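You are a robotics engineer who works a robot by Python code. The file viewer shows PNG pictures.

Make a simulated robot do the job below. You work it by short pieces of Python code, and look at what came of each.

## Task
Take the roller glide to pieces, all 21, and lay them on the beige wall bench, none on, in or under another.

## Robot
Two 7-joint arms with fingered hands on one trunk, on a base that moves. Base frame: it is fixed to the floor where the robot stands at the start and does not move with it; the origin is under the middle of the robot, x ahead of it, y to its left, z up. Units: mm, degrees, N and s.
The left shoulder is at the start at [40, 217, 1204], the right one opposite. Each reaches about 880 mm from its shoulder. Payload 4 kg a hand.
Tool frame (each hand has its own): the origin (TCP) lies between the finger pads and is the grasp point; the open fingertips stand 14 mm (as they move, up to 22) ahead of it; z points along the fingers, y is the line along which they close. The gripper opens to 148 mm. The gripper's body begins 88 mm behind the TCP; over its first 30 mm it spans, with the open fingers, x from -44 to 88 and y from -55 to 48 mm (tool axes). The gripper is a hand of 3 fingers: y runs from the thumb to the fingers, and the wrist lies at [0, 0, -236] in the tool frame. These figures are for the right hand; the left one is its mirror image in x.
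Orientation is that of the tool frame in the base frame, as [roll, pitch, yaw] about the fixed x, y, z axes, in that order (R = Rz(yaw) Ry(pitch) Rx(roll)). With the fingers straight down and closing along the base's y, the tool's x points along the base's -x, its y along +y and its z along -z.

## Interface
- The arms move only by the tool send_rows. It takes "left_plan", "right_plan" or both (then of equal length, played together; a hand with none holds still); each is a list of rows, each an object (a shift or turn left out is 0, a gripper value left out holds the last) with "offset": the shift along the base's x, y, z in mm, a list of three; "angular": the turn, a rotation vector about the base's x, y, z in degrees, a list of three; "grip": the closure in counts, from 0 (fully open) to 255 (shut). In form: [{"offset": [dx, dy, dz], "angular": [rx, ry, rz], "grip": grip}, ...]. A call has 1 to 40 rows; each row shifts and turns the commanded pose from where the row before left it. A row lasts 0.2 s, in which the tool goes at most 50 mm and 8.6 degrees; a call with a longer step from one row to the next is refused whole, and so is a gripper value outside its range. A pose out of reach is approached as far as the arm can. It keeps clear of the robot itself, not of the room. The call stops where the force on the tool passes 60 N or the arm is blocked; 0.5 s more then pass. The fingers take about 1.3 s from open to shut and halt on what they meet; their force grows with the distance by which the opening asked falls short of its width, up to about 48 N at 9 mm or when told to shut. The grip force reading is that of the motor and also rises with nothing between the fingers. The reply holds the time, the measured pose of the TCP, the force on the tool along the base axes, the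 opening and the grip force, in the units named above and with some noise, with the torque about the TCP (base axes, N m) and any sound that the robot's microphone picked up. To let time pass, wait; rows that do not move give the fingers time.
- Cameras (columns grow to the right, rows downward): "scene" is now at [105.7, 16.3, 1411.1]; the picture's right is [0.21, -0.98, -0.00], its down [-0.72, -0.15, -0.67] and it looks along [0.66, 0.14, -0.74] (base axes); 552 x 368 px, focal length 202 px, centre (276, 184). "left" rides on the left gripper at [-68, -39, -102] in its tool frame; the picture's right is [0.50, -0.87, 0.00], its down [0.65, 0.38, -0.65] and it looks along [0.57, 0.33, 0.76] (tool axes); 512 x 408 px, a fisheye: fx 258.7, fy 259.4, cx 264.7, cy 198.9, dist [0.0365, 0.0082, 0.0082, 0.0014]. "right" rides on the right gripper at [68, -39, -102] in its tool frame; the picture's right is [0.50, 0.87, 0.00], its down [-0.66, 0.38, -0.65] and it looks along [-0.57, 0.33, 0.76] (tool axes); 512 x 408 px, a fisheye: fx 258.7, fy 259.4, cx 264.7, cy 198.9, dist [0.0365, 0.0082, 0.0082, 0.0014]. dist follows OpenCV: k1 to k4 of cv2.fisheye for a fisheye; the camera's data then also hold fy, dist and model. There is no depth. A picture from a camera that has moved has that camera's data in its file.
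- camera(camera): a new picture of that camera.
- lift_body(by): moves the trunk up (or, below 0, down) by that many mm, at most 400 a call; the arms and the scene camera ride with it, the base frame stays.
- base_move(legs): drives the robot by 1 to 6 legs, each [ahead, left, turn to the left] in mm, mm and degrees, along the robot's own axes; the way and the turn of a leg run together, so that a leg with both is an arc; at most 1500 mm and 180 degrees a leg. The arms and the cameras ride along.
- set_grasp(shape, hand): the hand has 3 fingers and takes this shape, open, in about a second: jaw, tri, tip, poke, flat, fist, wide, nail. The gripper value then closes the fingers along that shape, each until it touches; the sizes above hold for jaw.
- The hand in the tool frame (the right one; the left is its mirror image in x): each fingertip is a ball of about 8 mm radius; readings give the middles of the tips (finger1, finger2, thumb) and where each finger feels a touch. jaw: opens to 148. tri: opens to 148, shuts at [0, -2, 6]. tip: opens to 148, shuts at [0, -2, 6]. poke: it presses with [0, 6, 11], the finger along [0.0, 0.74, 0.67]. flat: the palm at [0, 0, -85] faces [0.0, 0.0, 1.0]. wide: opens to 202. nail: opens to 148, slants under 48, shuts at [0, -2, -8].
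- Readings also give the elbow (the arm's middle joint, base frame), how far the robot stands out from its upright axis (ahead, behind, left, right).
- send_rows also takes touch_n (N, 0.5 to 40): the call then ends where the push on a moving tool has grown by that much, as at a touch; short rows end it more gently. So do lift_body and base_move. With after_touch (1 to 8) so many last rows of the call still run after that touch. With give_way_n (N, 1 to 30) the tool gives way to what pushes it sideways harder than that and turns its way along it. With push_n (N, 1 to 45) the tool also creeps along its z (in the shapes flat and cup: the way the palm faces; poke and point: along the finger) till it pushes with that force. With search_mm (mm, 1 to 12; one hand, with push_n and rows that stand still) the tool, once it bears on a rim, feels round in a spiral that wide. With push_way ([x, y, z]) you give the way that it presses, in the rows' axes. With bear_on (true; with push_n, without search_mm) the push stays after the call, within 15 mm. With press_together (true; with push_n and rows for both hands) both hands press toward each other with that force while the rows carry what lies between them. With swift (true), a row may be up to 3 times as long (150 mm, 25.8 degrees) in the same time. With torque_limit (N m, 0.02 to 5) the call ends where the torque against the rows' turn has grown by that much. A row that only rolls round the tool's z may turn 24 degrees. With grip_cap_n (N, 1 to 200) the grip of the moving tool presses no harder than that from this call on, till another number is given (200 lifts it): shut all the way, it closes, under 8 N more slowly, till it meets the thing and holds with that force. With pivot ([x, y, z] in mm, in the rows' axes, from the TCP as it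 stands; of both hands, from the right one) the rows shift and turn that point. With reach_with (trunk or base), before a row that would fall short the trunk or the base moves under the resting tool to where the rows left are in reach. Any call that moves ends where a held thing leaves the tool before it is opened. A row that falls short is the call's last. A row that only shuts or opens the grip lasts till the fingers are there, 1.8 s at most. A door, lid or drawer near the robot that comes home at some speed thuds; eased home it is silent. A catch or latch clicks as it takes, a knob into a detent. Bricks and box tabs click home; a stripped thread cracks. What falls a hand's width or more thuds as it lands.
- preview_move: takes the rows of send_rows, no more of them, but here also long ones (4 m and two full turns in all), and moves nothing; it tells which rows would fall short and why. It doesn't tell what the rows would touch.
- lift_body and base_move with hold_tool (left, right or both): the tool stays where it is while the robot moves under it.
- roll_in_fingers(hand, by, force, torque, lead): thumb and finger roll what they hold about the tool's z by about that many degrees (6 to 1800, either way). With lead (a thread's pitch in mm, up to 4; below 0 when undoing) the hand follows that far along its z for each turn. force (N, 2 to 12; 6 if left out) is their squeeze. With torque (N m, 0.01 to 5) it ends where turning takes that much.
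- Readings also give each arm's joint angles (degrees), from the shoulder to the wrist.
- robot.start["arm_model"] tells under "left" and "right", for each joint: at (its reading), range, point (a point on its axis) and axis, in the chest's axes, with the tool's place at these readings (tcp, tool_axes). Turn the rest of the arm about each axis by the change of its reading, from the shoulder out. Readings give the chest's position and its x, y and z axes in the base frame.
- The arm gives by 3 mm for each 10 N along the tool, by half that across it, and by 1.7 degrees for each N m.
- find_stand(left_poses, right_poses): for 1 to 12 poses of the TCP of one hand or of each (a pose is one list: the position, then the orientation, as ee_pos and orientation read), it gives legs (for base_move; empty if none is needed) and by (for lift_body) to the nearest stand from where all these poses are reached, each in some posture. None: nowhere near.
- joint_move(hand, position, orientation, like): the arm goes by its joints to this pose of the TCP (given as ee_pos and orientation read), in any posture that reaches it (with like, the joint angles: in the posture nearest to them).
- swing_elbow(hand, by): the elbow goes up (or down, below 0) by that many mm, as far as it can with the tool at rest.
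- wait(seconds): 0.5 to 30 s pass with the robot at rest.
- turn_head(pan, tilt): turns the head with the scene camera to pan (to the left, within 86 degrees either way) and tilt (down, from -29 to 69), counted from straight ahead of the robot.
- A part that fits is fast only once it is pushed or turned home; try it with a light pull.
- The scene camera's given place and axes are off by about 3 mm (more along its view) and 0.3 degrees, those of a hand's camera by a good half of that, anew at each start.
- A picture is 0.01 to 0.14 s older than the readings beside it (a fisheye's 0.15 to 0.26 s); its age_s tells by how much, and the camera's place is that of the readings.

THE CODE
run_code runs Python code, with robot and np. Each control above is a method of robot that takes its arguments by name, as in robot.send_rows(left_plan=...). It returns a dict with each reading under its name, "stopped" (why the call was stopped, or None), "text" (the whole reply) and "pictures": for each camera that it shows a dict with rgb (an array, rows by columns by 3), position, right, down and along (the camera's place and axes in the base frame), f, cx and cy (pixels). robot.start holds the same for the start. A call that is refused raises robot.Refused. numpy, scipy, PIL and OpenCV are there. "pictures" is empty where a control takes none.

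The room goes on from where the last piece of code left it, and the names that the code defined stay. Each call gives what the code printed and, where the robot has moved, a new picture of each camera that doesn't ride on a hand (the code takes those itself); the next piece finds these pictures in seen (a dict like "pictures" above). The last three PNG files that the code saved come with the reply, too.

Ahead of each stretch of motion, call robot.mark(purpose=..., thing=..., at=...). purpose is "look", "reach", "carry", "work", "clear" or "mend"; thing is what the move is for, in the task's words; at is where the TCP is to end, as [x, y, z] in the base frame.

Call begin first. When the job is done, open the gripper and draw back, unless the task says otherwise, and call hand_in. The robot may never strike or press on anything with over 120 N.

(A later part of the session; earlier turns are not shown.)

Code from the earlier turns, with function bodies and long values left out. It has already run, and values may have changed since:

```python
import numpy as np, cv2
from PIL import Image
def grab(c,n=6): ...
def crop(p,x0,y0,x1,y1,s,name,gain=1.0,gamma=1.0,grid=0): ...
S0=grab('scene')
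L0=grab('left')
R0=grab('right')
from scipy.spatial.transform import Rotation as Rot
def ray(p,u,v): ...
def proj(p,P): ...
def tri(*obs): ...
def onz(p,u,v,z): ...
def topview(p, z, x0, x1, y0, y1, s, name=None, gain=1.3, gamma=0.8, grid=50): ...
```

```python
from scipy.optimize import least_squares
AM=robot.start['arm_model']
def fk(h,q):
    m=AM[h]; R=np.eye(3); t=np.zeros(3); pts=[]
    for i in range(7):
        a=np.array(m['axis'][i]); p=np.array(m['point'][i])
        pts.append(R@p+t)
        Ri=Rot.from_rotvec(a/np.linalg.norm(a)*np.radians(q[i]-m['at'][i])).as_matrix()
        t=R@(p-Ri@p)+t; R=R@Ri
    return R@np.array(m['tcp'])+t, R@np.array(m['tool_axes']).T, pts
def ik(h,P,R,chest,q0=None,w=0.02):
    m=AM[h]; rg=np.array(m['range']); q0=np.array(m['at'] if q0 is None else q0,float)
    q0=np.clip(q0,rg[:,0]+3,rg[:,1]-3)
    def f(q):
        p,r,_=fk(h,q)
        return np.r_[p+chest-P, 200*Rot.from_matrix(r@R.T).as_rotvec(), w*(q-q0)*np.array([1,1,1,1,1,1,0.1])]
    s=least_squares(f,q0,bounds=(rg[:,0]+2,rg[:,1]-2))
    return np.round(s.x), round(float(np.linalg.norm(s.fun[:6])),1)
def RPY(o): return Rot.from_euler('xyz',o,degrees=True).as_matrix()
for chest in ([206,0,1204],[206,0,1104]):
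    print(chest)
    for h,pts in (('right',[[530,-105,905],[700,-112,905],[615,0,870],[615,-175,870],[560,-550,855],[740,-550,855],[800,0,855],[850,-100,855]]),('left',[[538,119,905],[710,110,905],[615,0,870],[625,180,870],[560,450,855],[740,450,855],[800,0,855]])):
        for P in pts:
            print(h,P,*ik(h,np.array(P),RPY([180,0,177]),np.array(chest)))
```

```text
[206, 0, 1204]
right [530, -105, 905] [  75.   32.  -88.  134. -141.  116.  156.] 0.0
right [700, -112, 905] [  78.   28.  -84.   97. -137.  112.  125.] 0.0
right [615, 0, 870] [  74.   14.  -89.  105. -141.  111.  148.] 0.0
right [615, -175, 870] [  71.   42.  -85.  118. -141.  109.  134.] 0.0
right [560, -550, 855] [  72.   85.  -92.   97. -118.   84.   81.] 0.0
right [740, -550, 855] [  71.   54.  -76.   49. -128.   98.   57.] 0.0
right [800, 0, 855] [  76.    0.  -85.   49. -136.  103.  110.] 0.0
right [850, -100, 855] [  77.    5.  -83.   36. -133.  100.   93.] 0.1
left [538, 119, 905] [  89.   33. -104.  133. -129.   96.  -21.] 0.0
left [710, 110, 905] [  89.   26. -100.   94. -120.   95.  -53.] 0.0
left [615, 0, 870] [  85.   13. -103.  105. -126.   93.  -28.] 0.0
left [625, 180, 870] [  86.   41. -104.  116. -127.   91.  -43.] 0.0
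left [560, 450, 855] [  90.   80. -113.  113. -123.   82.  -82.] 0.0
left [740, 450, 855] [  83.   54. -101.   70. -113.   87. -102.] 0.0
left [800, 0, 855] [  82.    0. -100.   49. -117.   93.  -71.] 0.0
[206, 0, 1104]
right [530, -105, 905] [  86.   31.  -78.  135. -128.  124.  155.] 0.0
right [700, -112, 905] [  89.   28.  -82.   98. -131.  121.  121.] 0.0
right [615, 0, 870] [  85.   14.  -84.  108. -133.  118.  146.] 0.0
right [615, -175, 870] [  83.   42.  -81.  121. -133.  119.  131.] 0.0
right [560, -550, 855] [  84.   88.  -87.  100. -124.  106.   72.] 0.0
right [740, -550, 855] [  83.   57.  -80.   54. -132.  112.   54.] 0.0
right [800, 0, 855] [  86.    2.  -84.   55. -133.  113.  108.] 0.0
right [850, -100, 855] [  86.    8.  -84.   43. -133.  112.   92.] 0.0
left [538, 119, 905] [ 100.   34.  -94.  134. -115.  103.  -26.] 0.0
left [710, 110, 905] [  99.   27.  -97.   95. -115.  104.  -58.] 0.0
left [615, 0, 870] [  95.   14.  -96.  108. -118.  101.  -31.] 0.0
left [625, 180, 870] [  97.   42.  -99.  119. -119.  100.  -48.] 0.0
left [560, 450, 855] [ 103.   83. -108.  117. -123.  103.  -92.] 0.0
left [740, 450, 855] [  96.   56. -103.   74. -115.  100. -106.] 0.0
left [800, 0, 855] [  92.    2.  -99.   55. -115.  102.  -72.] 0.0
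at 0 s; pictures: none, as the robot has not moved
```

```python
robot.mark(purpose="reach",thing="roller glide",at=[527,-183,1154])
r=robot.base_move(legs=[[190,0,0]])
print(r['text'])
robot.mark(purpose="look",thing="roller glide",at=[527,-183,1154])
r=robot.turn_head(pan=0,tilt=58)
print(r['text'])
S1=grab('scene'); L1=grab('left'); R1=grab('right')
crop(S1,0,0,552,368,3,'a.png',1.3,0.8,20)
crop(L1,0,0,512,408,3,'b.png',1.5,0.75,20)
crop(R1,0,0,512,408,3,'c.png',1.5,0.75,20)
```

```text
clock: 2.6
left_ee_pos: [682.7, 87.1, 1174.7]
left_orientation: [-179.9, 0.0, 180.0]
left_contact_force: [-0.7, -0.6, -0.5]
left_moment: [-0.01, -0.04, -0.01]
left_finger_gap: 148.3
left_gripper_force: 0.0
left_shape: jaw
left_fingertips: [[-71.2, 41.6, 6.3], [70.8, 40.6, 6.4], [0.1, -81.8, 5.8]]
left_joint angles: [117.4, 22.0, -93.8, 86.9, -106.5, 120.9, -65.6]
left_elbow: [541.8, 325.3, 1364.2]
right_ee_pos: [525.7, -182.6, 1155.4]
right_orientation: [180.0, -0.1, 179.7]
right_contact_force: [-0.1, -0.5, -0.5]
right_moment: [0.0, 0.0, 0.0]
right_finger_gap: 147.8
right_gripper_force: 0.1
right_shape: jaw
right_fingertips: [[70.8, 41.1, 6.4], [-70.7, 41.0, 5.6], [-0.5, -81.6, 5.8]]
right_joint angles: [105.2, 42.4, -67.0, 127.3, -112.4, 138.3, 129.5]
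right_elbow: [504.8, -444.5, 1291.8]
trunk travel left (down, up): [-375.0, 131.0]
robot x, y, heading: [189.9, 1.9, -0.1]
stands out: [589.0, 276.0, 392.0, 517.0]
chest position: [193.0, -1.5, 1204.4]
chest axes: [[1.0, -0.0014, -0.0039], [0.0014, 1.0, 0.0005], [0.0039, -0.0005, 1.0]]
head pan, tilt: [12.1, 47.6]
clock: 3.8
left_ee_pos: [683.2, 86.2, 1174.4]
left_orientation: [-179.9, 0.0, 180.0]
left_contact_force: [-0.3, -0.6, 0.0]
left_moment: [0.0, -0.03, 0.03]
left_finger_gap: 148.3
left_gripper_force: 0.1
left_shape: jaw
left_fingertips: [[-71.2, 41.6, 6.3], [70.8, 40.6, 6.4], [0.1, -81.8, 5.8]]
left_joint angles: [117.3, 22.0, -93.8, 86.8, -106.5, 120.9, -65.7]
left_elbow: [542.7, 325.7, 1362.9]
right_ee_pos: [524.8, -183.2, 1153.8]
right_orientation: [180.0, -0.2, 179.7]
right_contact_force: [-0.8, 0.6, 0.2]
right_moment: [0.0, 0.03, -0.02]
right_finger_gap: 147.8
right_gripper_force: 0.0
right_shape: jaw
right_fingertips: [[70.8, 41.1, 6.4], [-70.7, 41.0, 5.6], [-0.5, -81.6, 5.8]]
right_joint angles: [105.2, 42.4, -67.1, 127.2, -112.5, 138.3, 129.4]
right_elbow: [504.8, -444.5, 1291.8]
trunk travel left (down, up): [-375.0, 131.0]
robot x, y, heading: [189.9, 1.9, -0.1]
stands out: [590.0, 276.0, 391.0, 517.0]
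chest position: [193.7, -1.0, 1204.0]
chest axes: [[1.0, -0.0014, -0.0045], [0.0014, 1.0, 0.0005], [0.0045, -0.0006, 1.0]]
head pan, tilt: [0.0, 58.0]
at 4 s; pictures: scene, a.png, b.png, c.png
```

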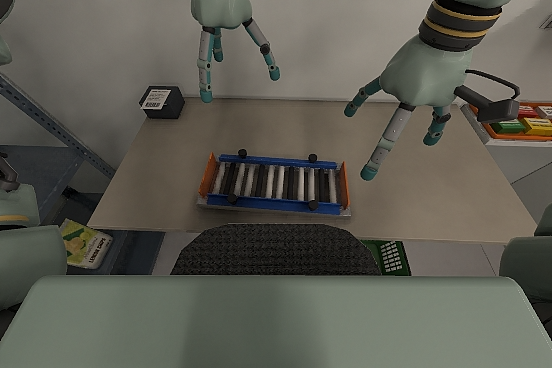

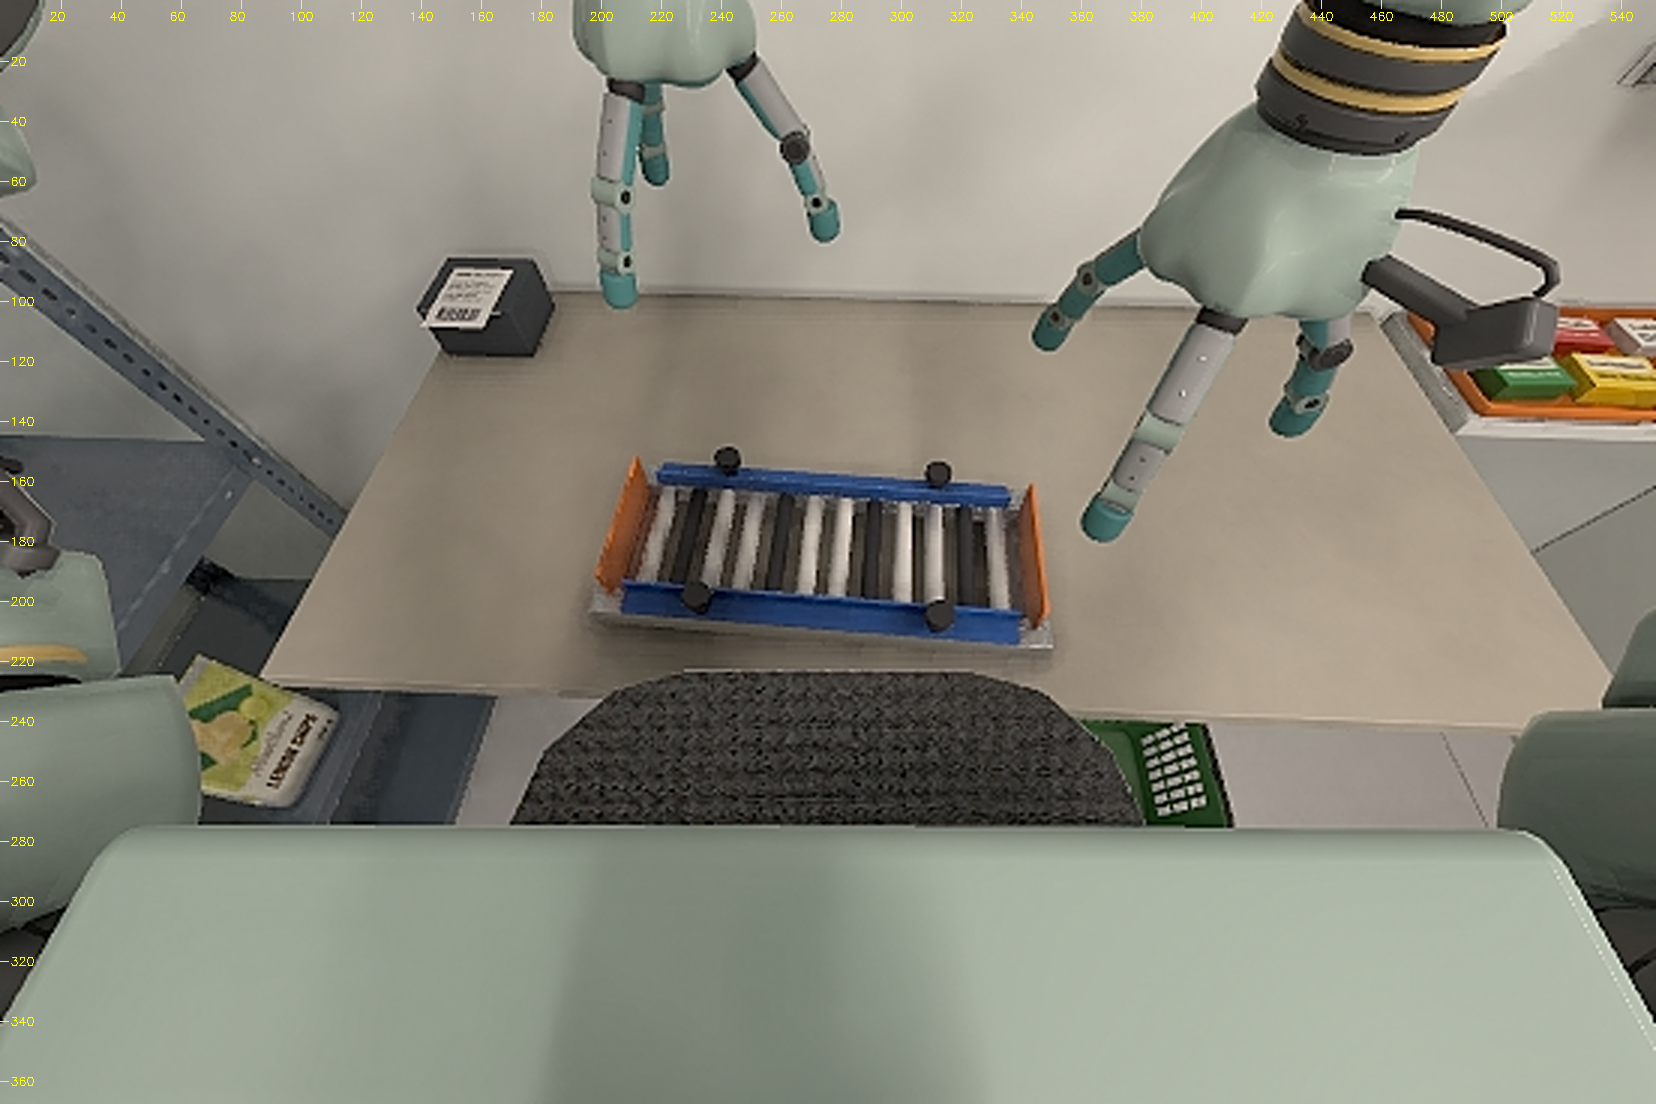

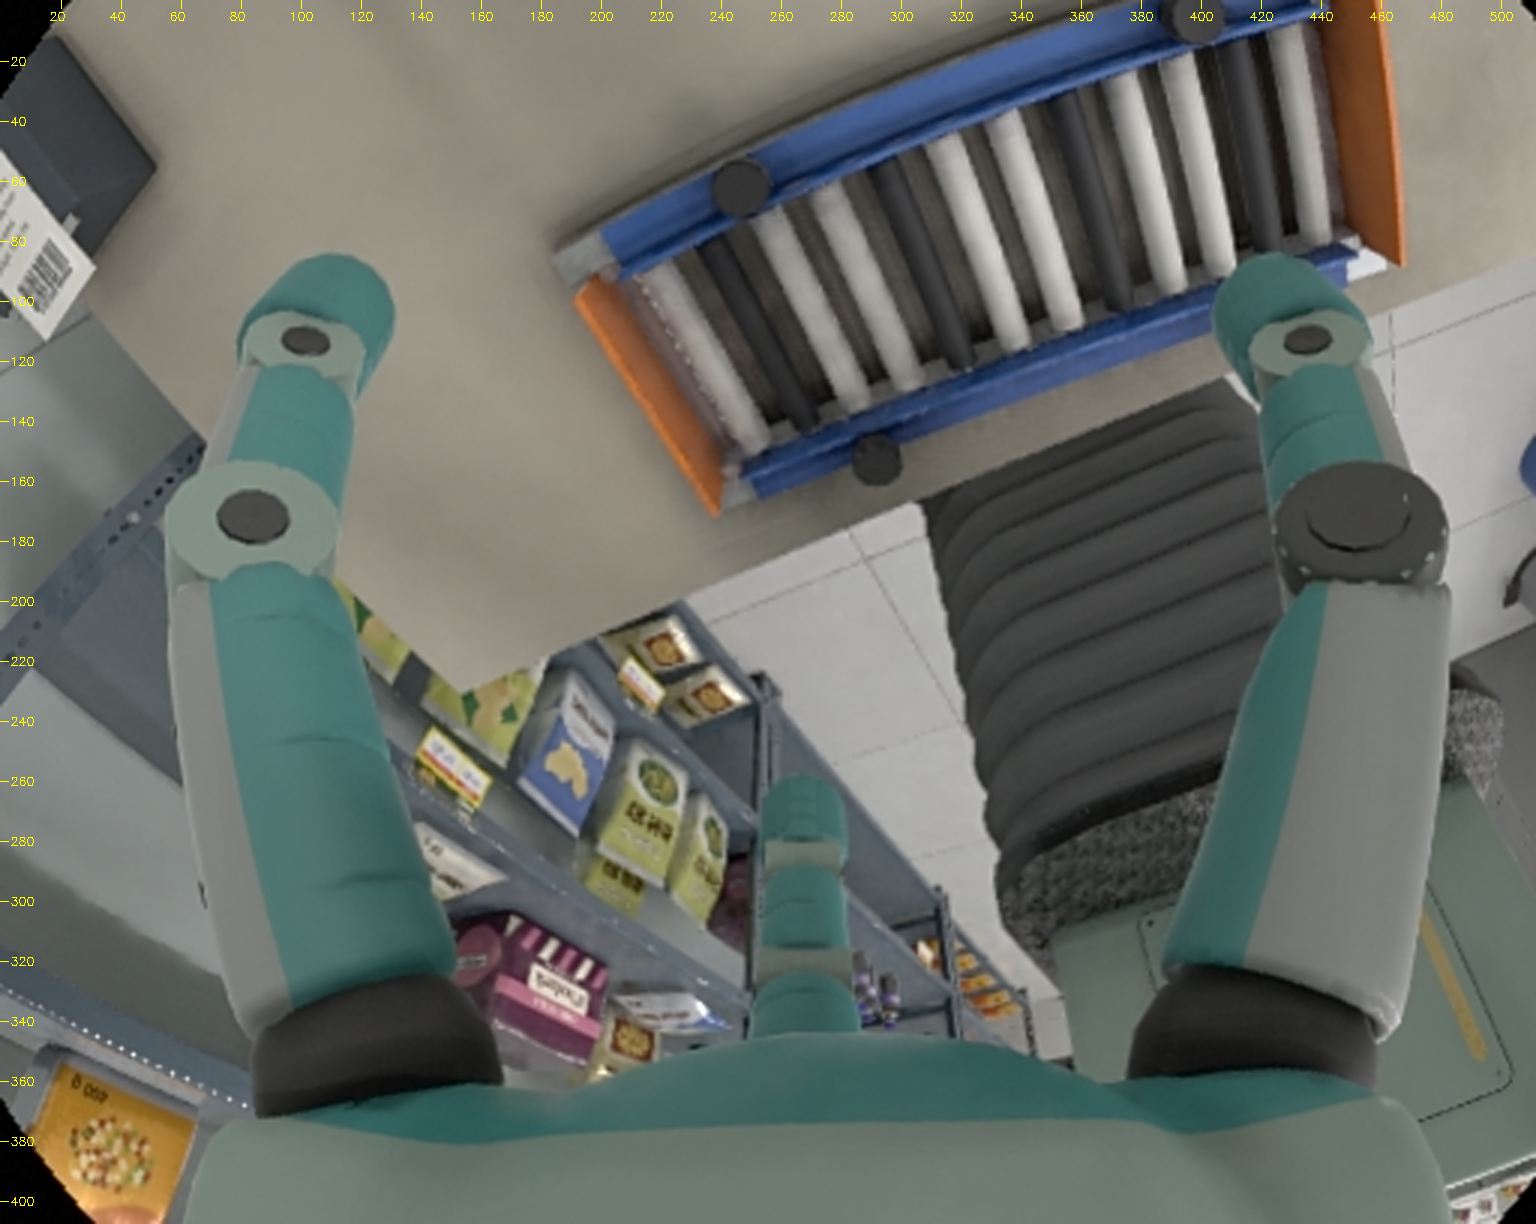

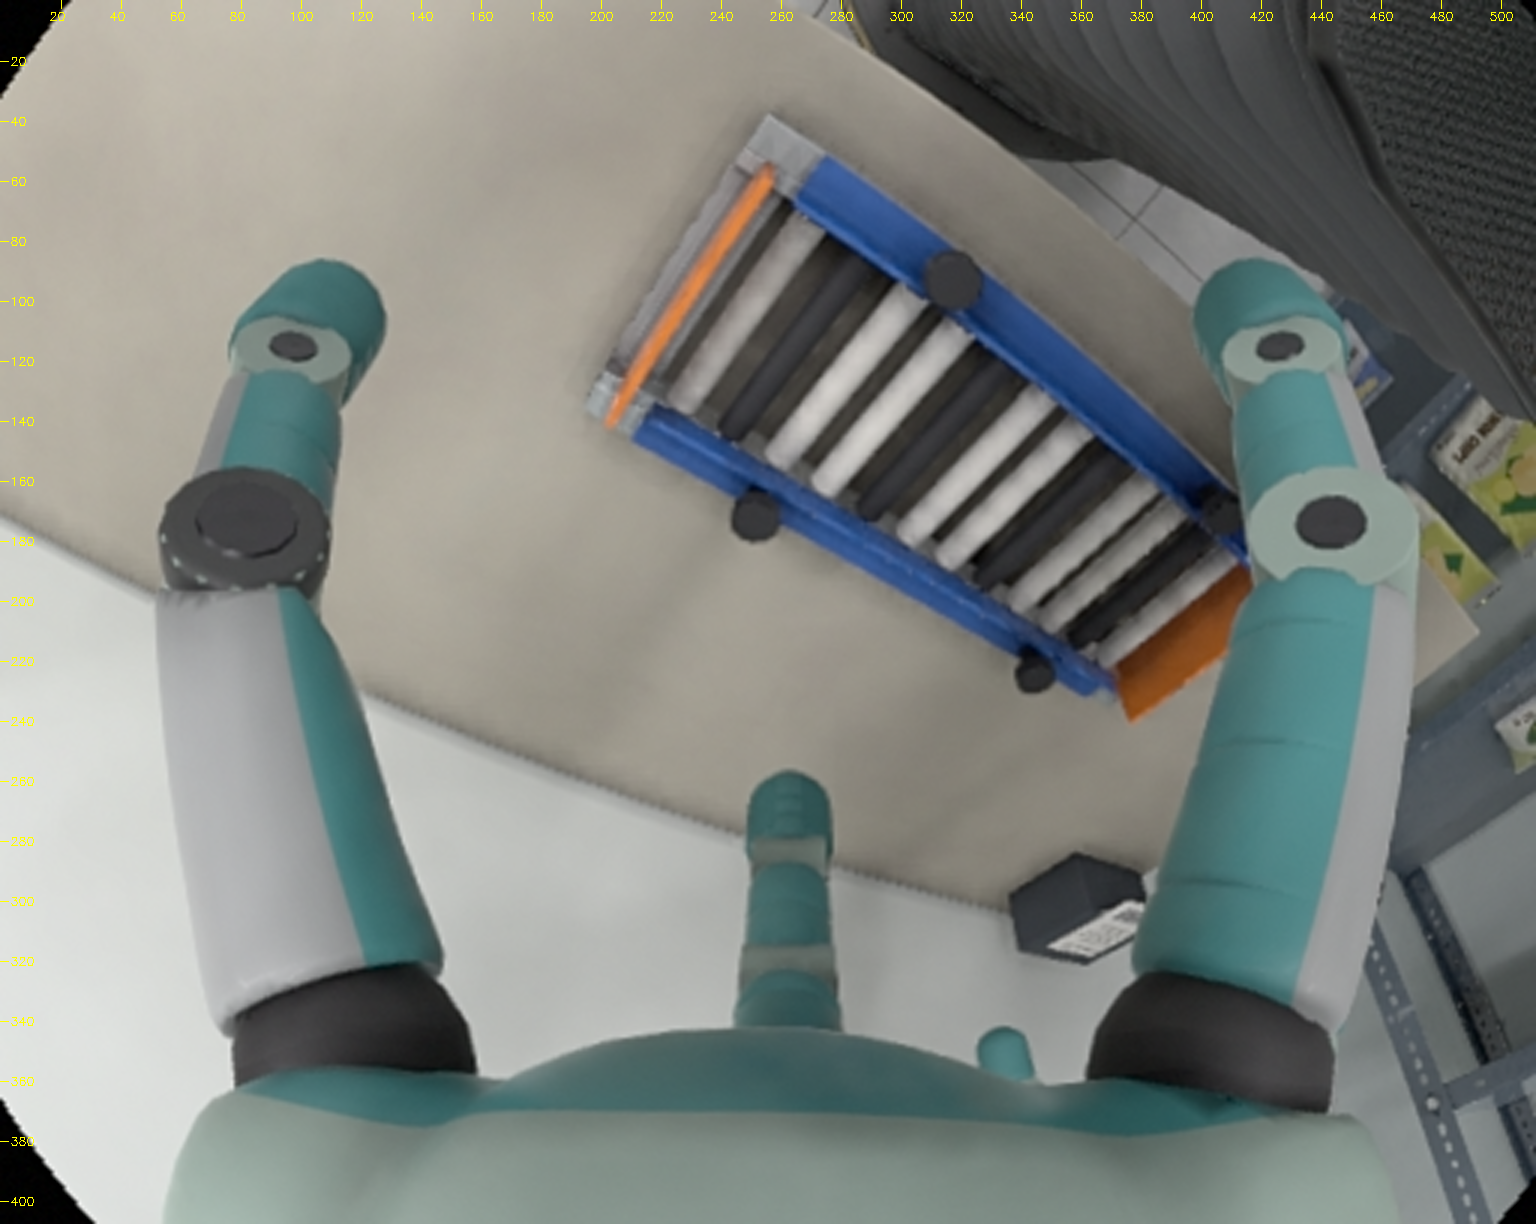

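```python
def grab(c,n=6):
    ps=[]; rs=[]
    for i in range(n):
        r=robot.camera(camera=c); ps.append(r['pictures'][c]); rs.append(r)
    p=dict(ps[-1]); p['rgb']=np.mean([q['rgb'].astype(np.float32) for q in ps],0)
    for k in ('position','right','down','along'): p[k]=np.mean([q[k] for q in ps],0)
    p['cam']=c
    p['sd']=np.std([q['position'] for q in ps],0)
    return p
S1=grab('scene',10); L1=grab('left',10); R1=grab('right',10)
for p in (S1,L1,R1): print(p['position'],p['sd'],p['along'])
print(robot.camera(camera='left').keys())
crop(S1,190,140,360,230,9,'a.png',1.3,0.75,10)
crop(L1,175,0,480,180,5,'b.png',1.4,0.75,10)
crop(R1,185,25,430,250,6,'c.png',1.4,0.75,10)
```

```text
[ 2.8510e+02 -1.0000e+00  1.3976e+03] [5.68434189e-14 0.00000000e+00 2.27373675e-13] [ 5.262e-01 -2.000e-04 -8.503e-01]
[ 750.5   45.8 1276.6] [0.00000000e+00 7.10542736e-15 2.27373675e-13] [-0.5659  0.3272 -0.7568]
[ 457.7 -221.5 1258.4] [5.68434189e-14 0.00000000e+00 2.27373675e-13] [ 0.5654  0.328  -0.7568]
dict_keys(['stopped', 'text', 'taken', 'pictures'])
at 4 s; pictures: a.png, b.png, c.png
```

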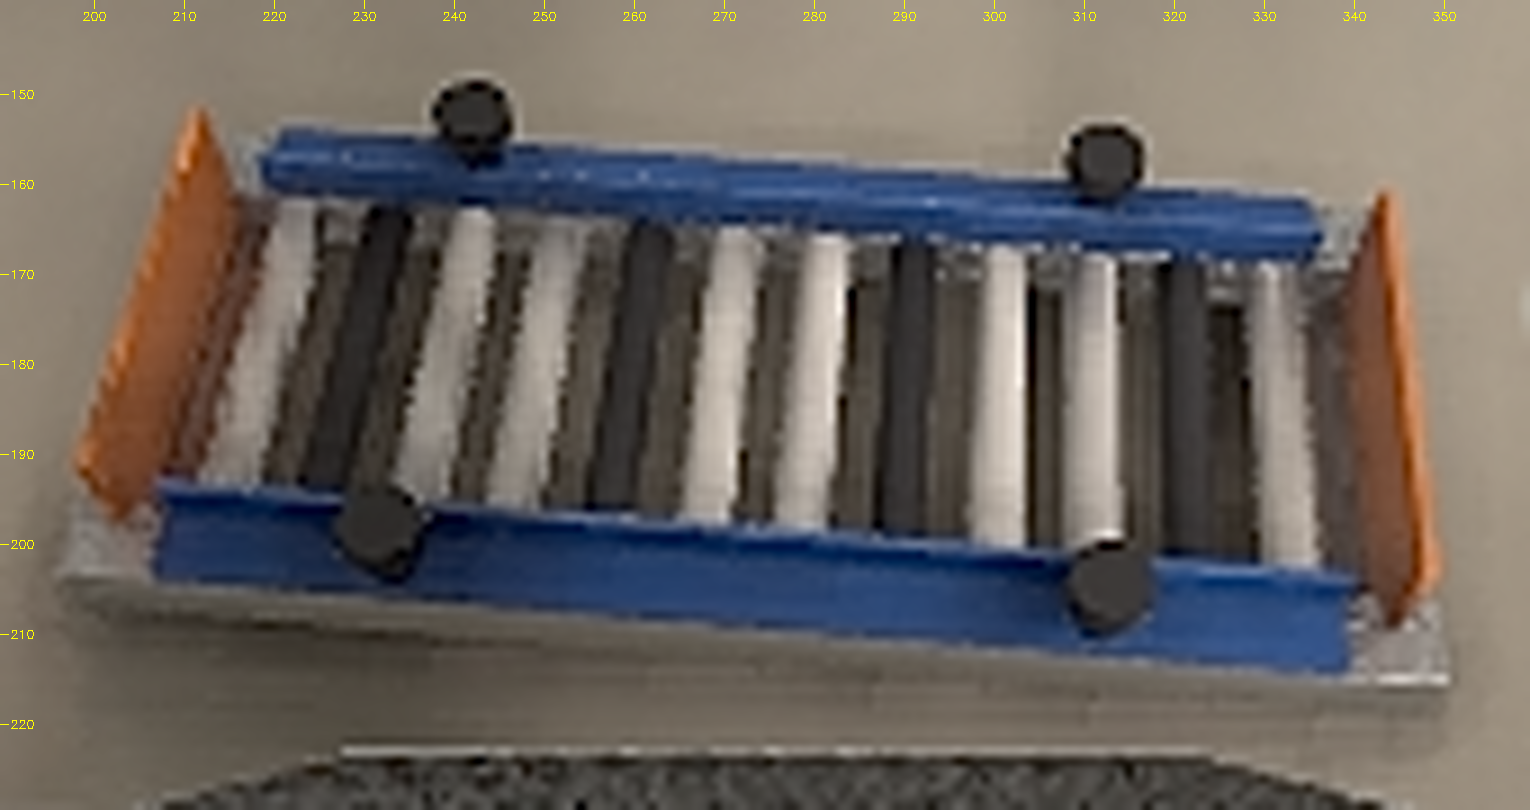

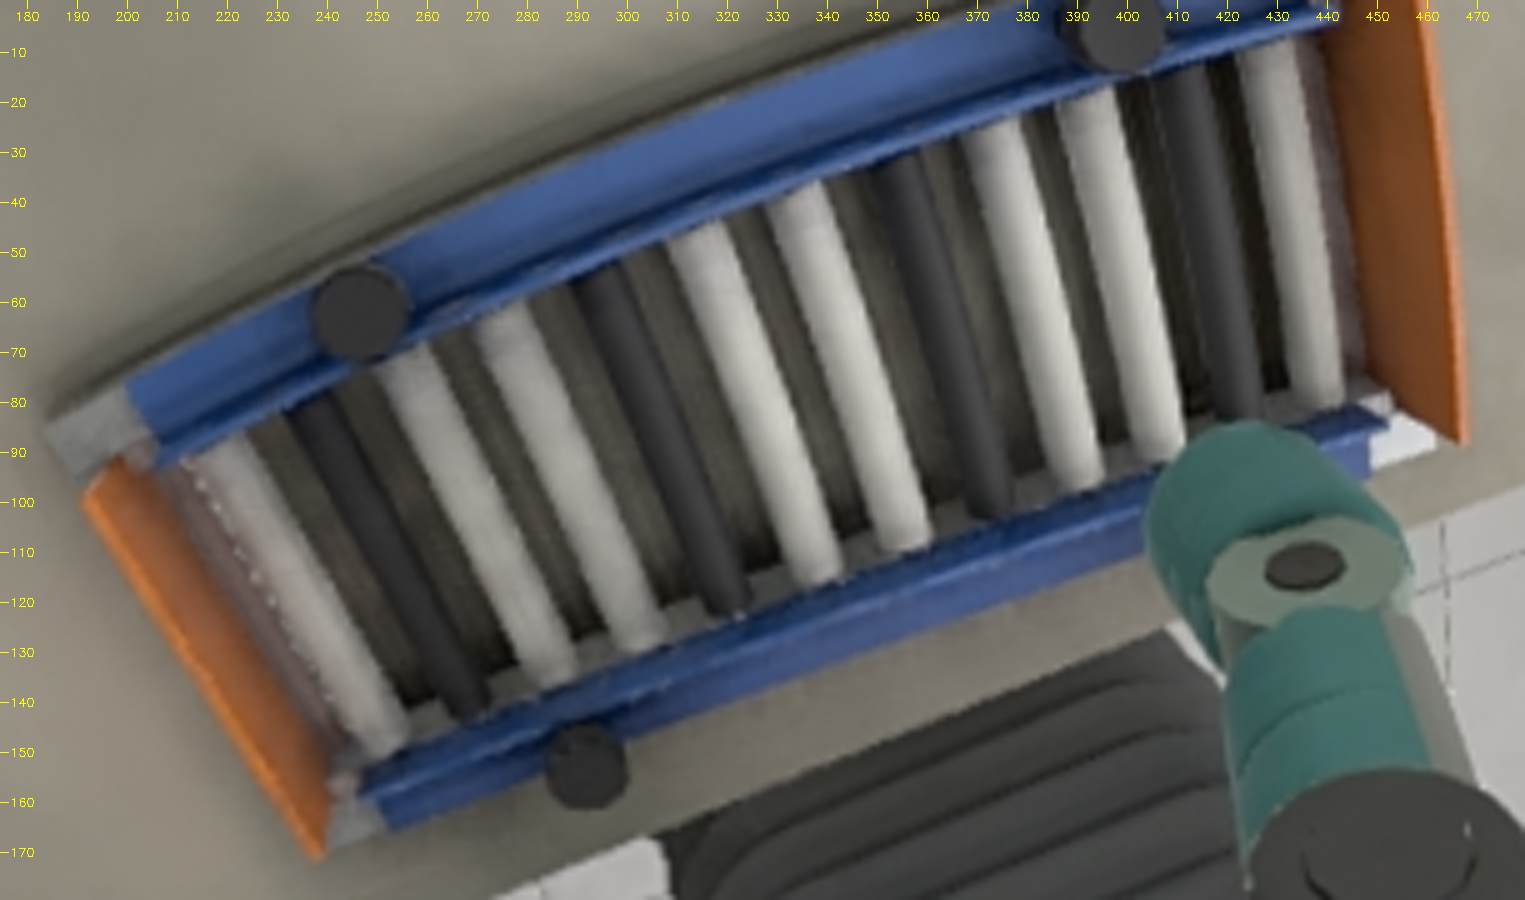

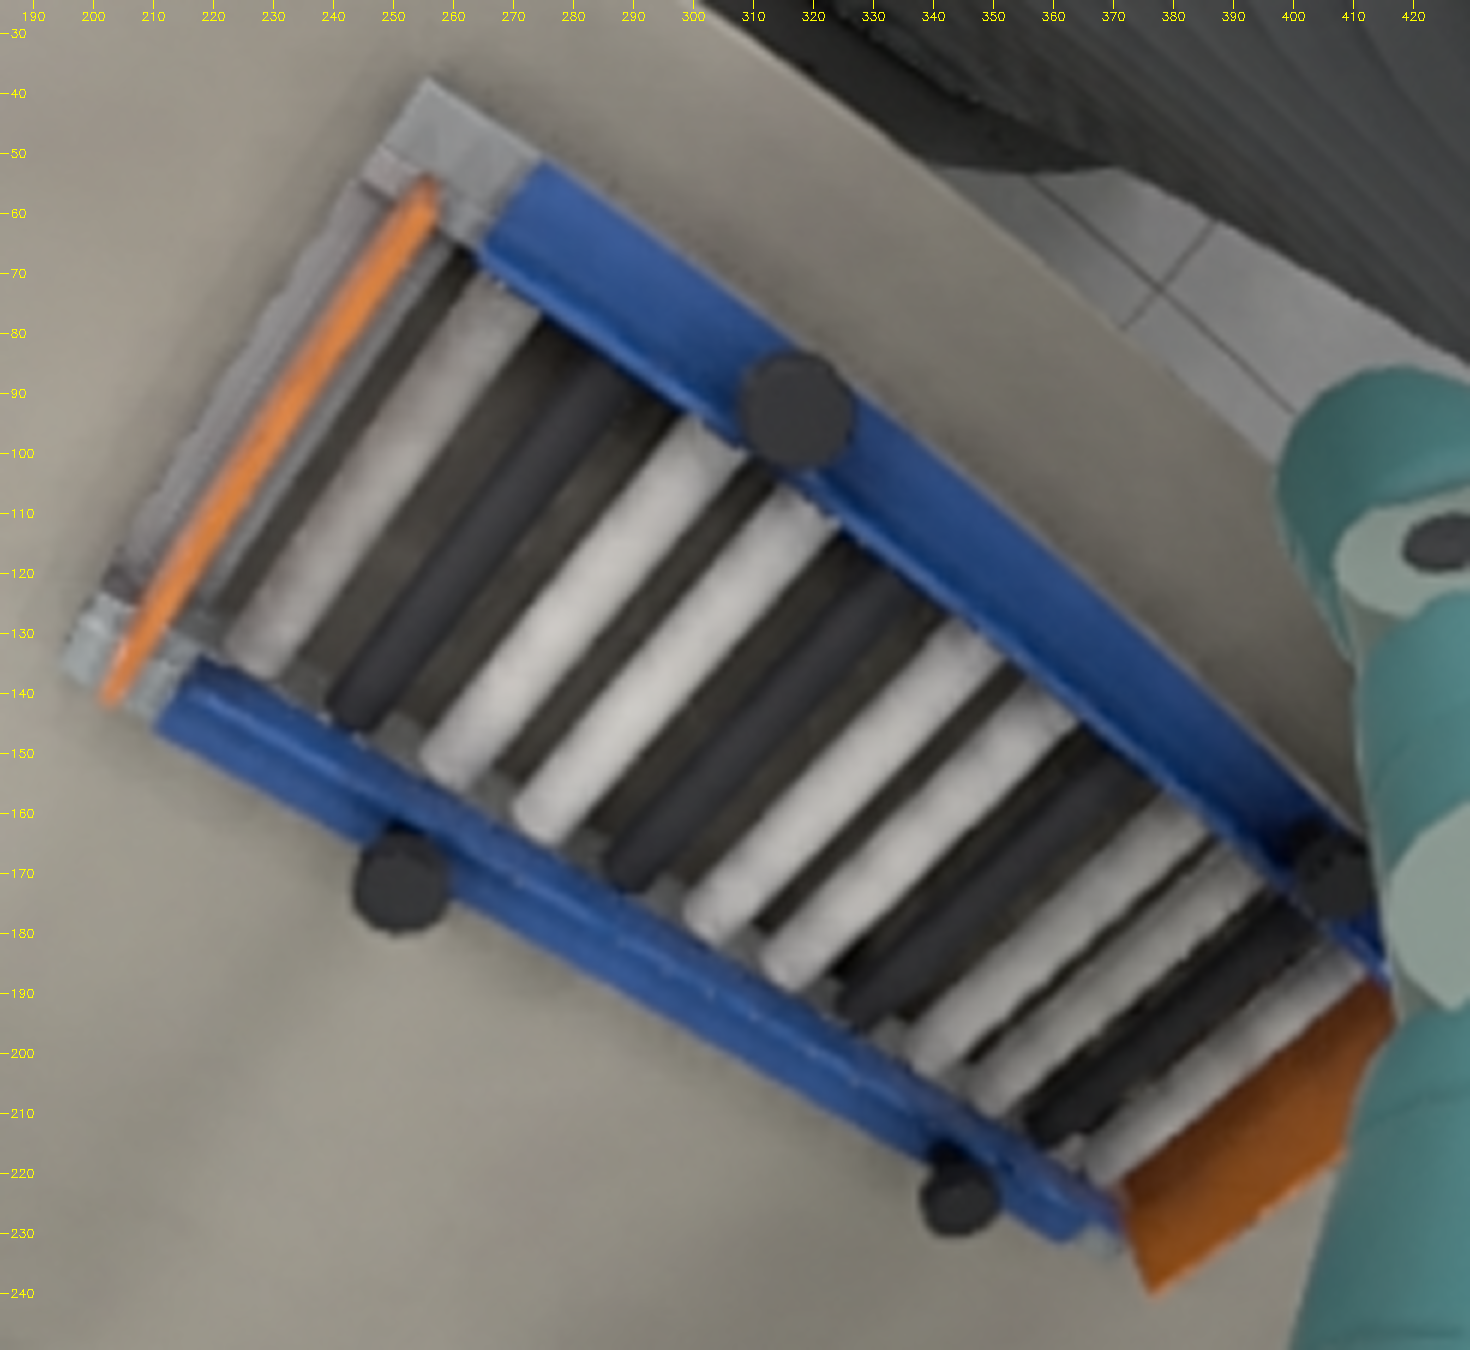

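```python
S0['cam']='scene';L0['cam']='left';R0['cam']='right'
V={'S0':S0,'L0':L0,'R0':R0,'S1':S1,'L1':L1,'R1':R1}
OBS={
'kNL':dict(S0=(272.5,185.3),R0=(341.5,233.5),L0=(228.5,52.5),S1=(231.7,198.3),L1=(291.8,153)),
'kNR':dict(S0=(339.5,201.3),R0=(252,185.3),S1=(312.8,204.3),R1=(317,92.7)),
'kFL':dict(S0=(285.3,155.3),R0=(292.3,270.5),S1=(242,152.7),L1=(246.7,62),R1=(344.3,224.3)),
'kFR':dict(S0=(344,166.7),R0=(209,236.8),S1=(312.3,157.5),L1=(397.5,4.5),R1=(251.5,171.7)),
'pLn':dict(S0=(247,176),R0=(366,253),L0=(167,80),S1=(198.3,191),L1=(238,171.5)),
'pLf':dict(S0=(261.5,150.5),R0=(323.5,281.5),S1=(211.8,151.5),L1=(191,99.5),R1=(376.5,240.3)),
'pRf':dict(S0=(371.7,172.5),R0=(168.7,217.5),S1=(343.5,160.5),R1=(202.3,142)),
'pRn':dict(S0=(371.7,205.5),S1=(348.5,204.5),L1=(467.3,88.3),R1=(255.5,59.5)),
'fNR':dict(S0=(373,217.5),R0=(201.5,141.2),S1=(350.5,215.5),R1=(255.7,37.3)),
'fNL':dict(S0=(242.5,186),L0=(176,87),S1=(196,203.3)),
'rNR':dict(S0=(363,214.7),R0=(217.5,150.7),S1=(339.5,214.5),R1=(275,51.3),L1=(448.3,95.7)),
'rNL':dict(S0=(250.7,187.5),R0=(364,234.5),L0=(190,79.5),S1=(206.5,204),L1=(252.5,166)),
'rFL':dict(L1=(199.5,76.7),R1=(361,231.7),S1=(221,153.7)),
'rFR':dict(R1=(210,146),S1=(335,161.7)),
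'bNL':dict(S0=(159,189),L1=(154,230),R1=(492.5,210)),
}
EQ=[['kNL','kNR','kFL','kFR'],['pLn','pLf','pRf','pRn'],['rNR','rNL','rFL','rFR'],['fNR','fNL']]
CAL={c:np.zeros(6) for c in ('scene','left','right')}
def corr(p,e=None,d=None):
    e=CAL[p['cam']] if e is None else e
    if d is not None: e=e+d
    M=np.array([p['right'],p['down'],p['along']]).T
    U,_,Vt=np.linalg.svd(M); M=U@Vt
    q=dict(p); q['position']=np.array(p['position'])+M@e[:3]
    M2=M@Rot.from_rotvec(np.radians(e[3:])).as_matrix()
    q['right'],q['down'],q['along']=M2.T
    q['cx']=p['cx']-0.5; q['cy']=p['cy']-0.5
    return q
def BA(verbose=True,extra=None):
    names=list(OBS); vs=sorted({v for o in OBS.values() for v in o}); cams=['scene','left','right']
    X0=np.array([tri(*[(V[v],*uv) for v,uv in OBS[n].items()])[0] for n in names])
    def unpack(x):
        return {c:x[6*i:6*i+6] for i,c in enumerate(cams)},{v:x[18+6*i:24+6*i] for i,v in enumerate(vs)},dict(zip(names,x[18+6*len(vs):].reshape(-1,3)))
    def f(x,rep=False):
        C,D,X=unpack(x); res=[]
        Q={v:corr(V[v],C[V[v]['cam']],D[v]) for v in vs}
        for n in names:
            rr={v:proj(Q[v],X[n])-uv for v,uv in OBS[n].items()}
            res+= [e/0.5 for e in rr.values()]
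            if rep: print(n,np.round(X[n],1),{v:np.round(e,1).tolist() for v,e in rr.items()})
        for c in cams: res.append(C[c]/(np.array([3,3,4,.3,.3,.3]) if c=='scene' else np.array([1.8,1.8,2.4,.2,.2,.2])))
        for v in vs: res.append(D[v]/np.array([.8,.8,.8,.08,.08,.08]))
        for g in EQ:
            z=np.array([X[n][2] for n in g]); res.append((z-z.mean())/0.4)
        if extra: res.append(extra(X))
        return np.concatenate(res)
    s=least_squares(f,np.r_[np.zeros(18+6*len(vs)),X0.ravel()],loss='soft_l1',f_scale=2)
    C,D,X=unpack(s.x)
    if verbose:
        f(s.x,True); print({c:np.round(e,2).tolist() for c,e in C.items()})
    CAL.update(C); return X,D
X,D=BA()
```

```text
kNL [536.7 118.9 907.1] {'S0': [-0.1, 0.1], 'R0': [-0.1, 0.1], 'L0': [0.1, -0.2], 'S1': [0.1, -0.1], 'L1': [-0.1, 0.4]}
kNR [ 517.2 -103.7  907.2] {'S0': [0.2, -0.1], 'R0': [0.1, -0.1], 'S1': [-0.1, 0.5], 'R1': [-0.2, 0.3]}
kFL [700.4 104.5 907.1] {'S0': [0.1, -0.1], 'R0': [-0.0, 0.1], 'S1': [0.2, -0.0], 'L1': [-0.0, 0.1], 'R1': [0.1, 0.0]}
kFR [ 681.7 -118.5  907.2] {'S0': [0.1, 0.2], 'R0': [0.2, -0.3], 'S1': [0.2, -0.1], 'L1': [-0.2, 0.1], 'R1': [-0.3, 0.2]}
pLn [554.5 213.6 913.9] {'S0': [0.0, -0.0], 'R0': [0.1, -0.1], 'L0': [0.1, -0.2], 'S1': [-0.0, 0.4], 'L1': [-0.3, 0.0]}
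pLf [698.7 201.3 913.8] {'S0': [-0.3, 0.2], 'R0': [-0.2, 0.2], 'S1': [-0.5, 0.1], 'L1': [0.2, -0.2], 'R1': [0.0, -0.0]}
pRf [ 664.9 -211.8  913.8] {'S0': [-0.1, 0.1], 'R0': [-0.0, 0.1], 'S1': [0.1, -0.0], 'R1': [0.0, -0.0]}
pRn [ 518.5 -199.9  913.6] {'S0': [0.5, -0.5], 'S1': [0.1, -1.1], 'L1': [-0.3, 0.3], 'R1': [0.1, -0.2]}
fNR [ 497.5 -212.5  878. ] {'S0': [0.0, 0.3], 'R0': [-0.1, -0.1], 'S1': [0.1, 0.3], 'R1': [0.1, 0.3]}
fNL [535.4 226.4 878. ] {'S0': [0.5, 0.2], 'L0': [-0.3, 0.4], 'S1': [0.5, -0.1]}
rNR [ 500.1 -180.5  881.2] {'S0': [-0.3, -0.0], 'R0': [0.1, 0.4], 'S1': [-0.2, -0.0], 'R1': [0.0, -0.6], 'L1': [0.1, -0.4]}
rNL [532.9 197.4 881.1] {'S0': [-0.2, -0.0], 'R0': [0.3, 0.2], 'L0': [0.0, -0.2], 'S1': [-0.5, -0.5], 'L1': [0.6, -0.0]}
rFL [716.9 181.3 881.3] {'L1': [-0.0, -0.3], 'R1': [0.2, -0.2], 'S1': [-0.2, 0.2]}
rFR [ 685.3 -196.4  881.2] {'R1': [-0.0, -0.0], 'S1': [-0.1, -0.0]}
bNL [479.6 537.9 849.2] {'S0': [-0.2, -0.2], 'L1': [0.1, 0.3], 'R1': [-0.5, -0.1]}
{'scene': [0.98, 0.69, -9.66, -0.24, 0.02, -0.23], 'left': [-0.56, -0.63, 0.84, -0.09, -0.15, -0.05], 'right': [-0.02, 0.3, 0.39, -0.03, -0.19, -0.04]}
at 4 s; pictures: none, as the robot has not moved
```

```python
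from scipy.spatial.transform import Slerp
ANG=np.radians(4.9); C0=np.array([609.0,0.3,0]); U=np.array([np.sin(ANG),np.cos(ANG),0]); W=np.array([np.cos(ANG),-np.sin(ANG),0]); Z=np.array([0,0,1.])
def G(w,u,z): return C0+w*W+u*U+z*Z
def toG(P): d=np.asarray(P)-C0; return np.round([d@W,d@U,d[2]],1)
for n in X: print(n,toG(X[n]))
last=r
CMD={}
def sync(r,hs=('left','right')):
    for h in hs:
        CMD[h]=[np.array(r[h+'_ee_pos'],float),RPY(r[h+'_orientation'])]
sync(last); GR={'left':0,'right':0}
def DOWN(yaw): return RPY([180,0,yaw])
def rv(axis,deg): return Rot.from_rotvec(np.asarray(axis,float)/np.linalg.norm(axis)*np.radians(deg)).as_matrix()
def dense(h,wps,blend):
    # wps: list of (P,R or None,grip or None) -> dense smooth path
    P=[CMD[h][0]];R=[CMD[h][1]];g=[GR[h]]
    for w in wps:
        w=list(w)+[None]*(3-len(w))
        P.append(np.array(w[0],float) if w[0] is not None else P[-1]);R.append(R[-1] if w[1] is None else w[1]);g.append(g[-1] if w[2] is None else w[2])
    L=[max(np.linalg.norm(P[i+1]-P[i]),np.degrees(Rot.from_matrix(R[i+1]@R[i].T).magnitude())*5.8,1e-3) for i in range(len(P)-1)]
    s=np.r_[0,np.cumsum(L)]; sl=Slerp(s,Rot.from_matrix(R)); P=np.array(P)
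    def lin(t): return np.array([np.interp(t,s,P[:,k]) for k in range(3)])
    def at(t):
        t=min(max(t,0),s[-1]); p=lin(t)
        for i in range(1,len(s)-1):
            b=min(blend,L[i-1]/2,L[i]/2)
            if abs(t-s[i])<b:
                a=(t-s[i]+b)/(2*b); p=(1-a)**2*lin(s[i]-b)+2*a*(1-a)*P[i]+a*a*lin(s[i]+b)
        return p,sl(t).as_matrix(),np.interp(t,s,g)
    return at,s[-1]
def profile(n,e0=2,e1=2):
    v=np.ones(n)
    for i in range(n): v[i]=min(1,(i+1)/(e0+1),(n-i)/(e1+1))
    return np.cumsum(v)/v.sum(),v.max()/v.sum()
def plan(step=42,blend=30,e0=1,e1=2,**hw):
    D={h:dense(h,w,blend) for h,w in hw.items()}
    Lm=max(d[1] for d in D.values()); n=1
    while profile(n,e0,e1)[1]*Lm>step: n+=1
    fr=profile(n,e0,e1)[0]; out={}; end={}
    for h,(at,L) in D.items():
        p,R=CMD[h]; rows=[]
        for f in fr:
            p2,R2,g=at(f*L)
            rows.append({'offset':(p2-p).tolist(),'angular':np.degrees(Rot.from_matrix(R2@R.T).as_rotvec()).tolist(),'grip':int(round(g))}); p,R=p2,R2
        out[h+'_plan']=rows; end[h]=(p,R,int(round(g)))
    return out,end
def show(r,hs=('left','right')):
    print('t',r.get('clock'),'stopped:',r['stopped'])
    for h in hs:
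        print(' ',h,r[h+'_ee_pos'],r[h+'_orientation'],'F',r[h+'_contact_force'],'M',r[h+'_moment'],'gap',r[h+'_finger_gap'],'gf',r[h+'_gripper_force'],'q',r[h+'_joint angles'])
        print('     tips',r[h+'_fingertips'],'err',np.round(np.array(r[h+'_ee_pos'])-CMD[h][0],1))
    known=('clock','left_ee','left_ori','left_con','left_mom','left_fing','left_grip','left_sh','left_jo','left_el','right_ee','right_ori','right_con','right_mom','right_fing','right_grip','right_sh','right_jo','right_el','trunk tr','robot x','stands','chest','head')
    for l in r['text'].split('\n'):
        if not l.startswith(known): print('   >',l)
def go(step=42,blend=30,e0=1,e1=2,kw={},quiet=False,hold=0,**hw):
    global last
    out,end=plan(step,blend,e0,e1,**hw)
    for k in out: out[k]+= [{} for _ in range(hold)]
    n=len(next(iter(out.values())))
    for i in range(0,n,40):
        r=robot.send_rows(**{k:v[i:i+40] for k,v in out.items()},**kw); last=r
        if r['stopped']: break
    for h,(p,R,g) in end.items(): CMD[h]=[p,R]; GR[h]=g
    if r['stopped']: sync(r,tuple(end))
    if not quiet or r['stopped']: show(r,tuple(end))
    return r
def pre(step=42,blend=30,**hw):
    out,end=plan(step,blend,**hw); r=robot.preview_move(**out); print(len(next(iter(out.values()))),'rows:',r['text']); return r
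pre(right=[(X['kNR']+[0,0,60],DOWN(265),170)],left=[(X['kFL']+[0,0,60],DOWN(265),170)])
ch=np.array([196,0,1204])
for h,s in (('right',-1),('left',1)):
    for P in (X['kN'+h[0].upper()],X['kF'+h[0].upper()]): print(h,P.round(),ik(h,P+[0,0,7],DOWN(265),ch))
    for P in ([900,100*s,875],[900,220*s,875],[860,330*s,875]): print(h,P,ik(h,np.array(P),rv([0,1,0],-55)@DOWN(270),ch))
```

```text
kNL [-82.2 112.  907.1]
kNR [ -82.6 -111.4  907.2]
kFL [ 82.1 111.7 907.1]
kFR [  82.6 -112.1  907.2]
pLn [-72.5 207.8 913.9]
pLf [ 72.2 208.  913.8]
pRf [  73.8 -206.6  913.8]
pRn [ -73.  -207.2  913.6]
fNR [ -92.9 -221.5  878. ]
fNL [-92.6 219.  878. ]
rNR [ -93.1 -189.5  881.2]
rNL [-92.7 189.9 881.1]
rFL [ 92.  189.6 881.3]
rFR [  92.8 -189.5  881.2]
bNL [-174.9  524.6  849.2]
14 rows: every row is in reach
left fingertips at the last pose, as now bent (base frame): [[665.0, 180.0, 963.0], [652.0, 38.0, 963.0], [781.0, 98.0, 963.0]]
right fingertips at the last pose, as now bent (base frame): [[469.0, -170.0, 963.0], [482.0, -28.0, 963.0], [598.0, -110.0, 963.0]]
right [ 517. -104.  907.] (array([  77.,   31.,  -87.,  135., -140.,  117.,   69.]), 0.0)
right [ 682. -118.  907.] (array([  79.,   29.,  -84.,  100., -136.,  113.,   38.]), 0.0)
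right [900, -100, 875] (array([  97.,    6., -145.,   80., -162.,   51.,  113.]), 10.9)
right [900, -220, 875] (array([  91.,   30., -127.,   82., -162.,   45.,   88.]), 22.1)
right [860, -330, 875] (array([  52.,   51.,  -65.,   90., -162.,   49.,   39.]), 17.1)
left [537. 119. 907.] (array([  90.,   33., -103.,  132., -128.,   97.,   65.]), 0.0)
left [700. 105. 907.] (array([  89.,   26., -100.,   94., -120.,   96.,   35.]), 0.0)
left [900, 100, 875] (array([  97.,    6., -145.,   80., -162.,   51.,  113.]), 10.7)
left [900, 220, 875] (array([  91.,   29., -128.,   82., -162.,   45.,   89.]), 22.0)
left [860, 330, 875] (array([  53.,   51.,  -66.,   90., -162.,   49.,   39.]), 17.3)
at 4 s; pictures: scene
```

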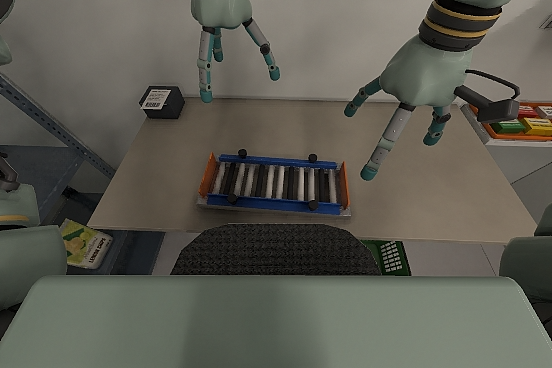

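```python
def tilt(az,deg):
    # fingers lean toward azimuth az (deg, about z from +x)
    return rv([np.sin(np.radians(az)),-np.cos(np.radians(az)),0],deg)
q0=[79,29,-84,100,-136,113,38]
for P in ([880,-100,875],[850,-250,875],[750,-330,875],[620,-330,875],[620,-450,875]):
    print(P)
    for az in (-90,-45,0,20,40,60,90,120):
        q,e=ik('right',np.array(P),tilt(az,55)@DOWN(270+az),ch,q0)
        print('   az',az,q,e, fk('right',q)[2][3].round()+ch)
```

```text
[880, -100, 875]
   az -90 [  75.  -21. -115.   11. -156.  110.   87.] 64.4 [ 548.  -60. 1108.]
   az -45 [  82.   -6. -121.   53. -162.  100.   90.] 0.0 [ 586. -152. 1141.]
   az 0 [  98.    6. -145.   85. -162.   54.  113.] 16.0 [ 595. -237. 1233.]
   az 20 [  65.   31.  -84.   85. -162.   47.   42.] 13.1 [ 530. -378. 1071.]
   az 40 [  50.   29.  -54.   79. -135.   46.  -17.] 0.0 [ 497. -372. 1007.]
   az 60 [  51.   23.  -40.   60. -113.   65.  -70.] 0.0 [ 513. -341. 1008.]
   az 90 [  70.   10.  -50.   11. -103.   94. -130.] 23.8 [ 579. -257. 1101.]
   az 120 [  74.    9.  -63.   11. -104.  107. -151.] 82.8 [ 586. -247. 1119.]
[850, -250, 875]
   az -90 [  74.   -9. -115.   11. -158.  112.   81.] 14.7 [ 570. -132. 1096.]
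   az -45 [  91.   15. -132.   81. -162.   94.  105.] 0.0 [ 590. -289. 1193.]
   az 0 [  82.   44. -108.   94. -162.   51.   68.] 33.8 [ 509. -449. 1158.]
   az 20 [  51.   49.  -67.   93. -155.   40.   28.] 0.0 [ 441. -473. 1051.]
   az 40 [  40.   42.  -37.   80. -117.   52.  -43.] 0.0 [ 432. -447. 1004.]
   az 60 [  48.   36.  -35.   58. -104.   75.  -88.] 0.0 [ 475. -417. 1020.]
   az 90 [  69.   23.  -53.   11. -104.  107. -143.] 27.3 [ 560. -337. 1100.]
   az 120 [  74.   21.  -67.   11. -110.  119. -166.] 81.8 [ 571. -321. 1121.]
[750, -330, 875]
   az -90 [  86.   17. -124.   71. -158.  128.  103.] 0.0 [ 585. -299. 1165.]
   az -45 [ 100.   24. -145.  105. -162.   95.  119.] 17.6 [ 570. -349. 1242.]
   az 0 [  13.   50.  -19.  112. -162.   60.   14.] 33.2 [ 314. -490.  976.]
   az 20 [  47.   69.  -73.  109. -162.   30.   44.] 0.0 [ 352. -547. 1105.]
   az 40 [  16.   51.  -14.   95. -114.   59.  -51.] 0.0 [ 325. -495.  987.]
   az 60 [ 30.  51. -25.  77. -97.  76. -88.] 0.0 [ 375. -492. 1012.]
   az 90 [  59.   41.  -53.   33. -101.  116. -145.] 0.0 [ 490. -437. 1072.]
   az 120 [  73.   36.  -90.   26.  -90.  124. -170.] 45.0 [ 530. -406. 1115.]
[620, -330, 875]
   az -90 [  91.   24. -132.  106. -154.  132.  128.] 0.0 [ 574. -344. 1193.]
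   az -45 [ 101.   24. -145.  126. -162.  111.  126.] 48.3 [ 570. -349. 1248.]
   az 0 [ -17.   23.   20.  133. -162.   73.  -22.] 32.5 [ 162. -368.  879.]
   az 20 [ -13.   26.   21.  130. -153.   82.  -39.] 0.0 [ 187. -386.  884.]
   az 40 [  71.   85. -112.  118. -129.    1.   15.] 0.1 [ 283. -577. 1176.]
   az 60 [ 40.  81. -72. 104. -46.  35. -96.] 0.0 [ 293. -572. 1146.]
   az 90 [  41.   67.  -56.   80.  -74.   87. -122.] 0.0 [ 352. -542. 1092.]
   az 120 [  58.   52.  -68.   57. -101.  128. -163.] 0.0 [ 446. -487. 1085.]
[620, -450, 875]
   az -90 [  94.   40. -136.  107. -162.  125.  122.] 0.0 [ 525. -435. 1205.]
   az -45 [ 107.   54. -145.  121. -162.   93.  103.] 71.1 [ 456. -501. 1250.]
   az 0 [ 113.   98. -145.  121. -162.   28.   54.] 33.3 [ 209. -580. 1169.]
   az 20 [ 107.   95. -145.  112. -162.    3.   54.] 3.4 [ 224. -581. 1177.]
   az 40 [ 101.   88. -145.   95. -162.  -31.   64.] 11.5 [ 265. -580. 1187.]
   az 60 [  48.   83.  -80.   80.  -37.   61. -122.] 0.0 [ 289. -575. 1160.]
   az 90 [  48.   64.  -59.   50.  -86.  116. -153.] 0.0 [ 378. -533. 1095.]
   az 120 [  70.   60.  -91.   51.  -90.  122. -170.] 40.1 [ 427. -517. 1134.]
at 4 s; pictures: none, as the robot has not moved
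```

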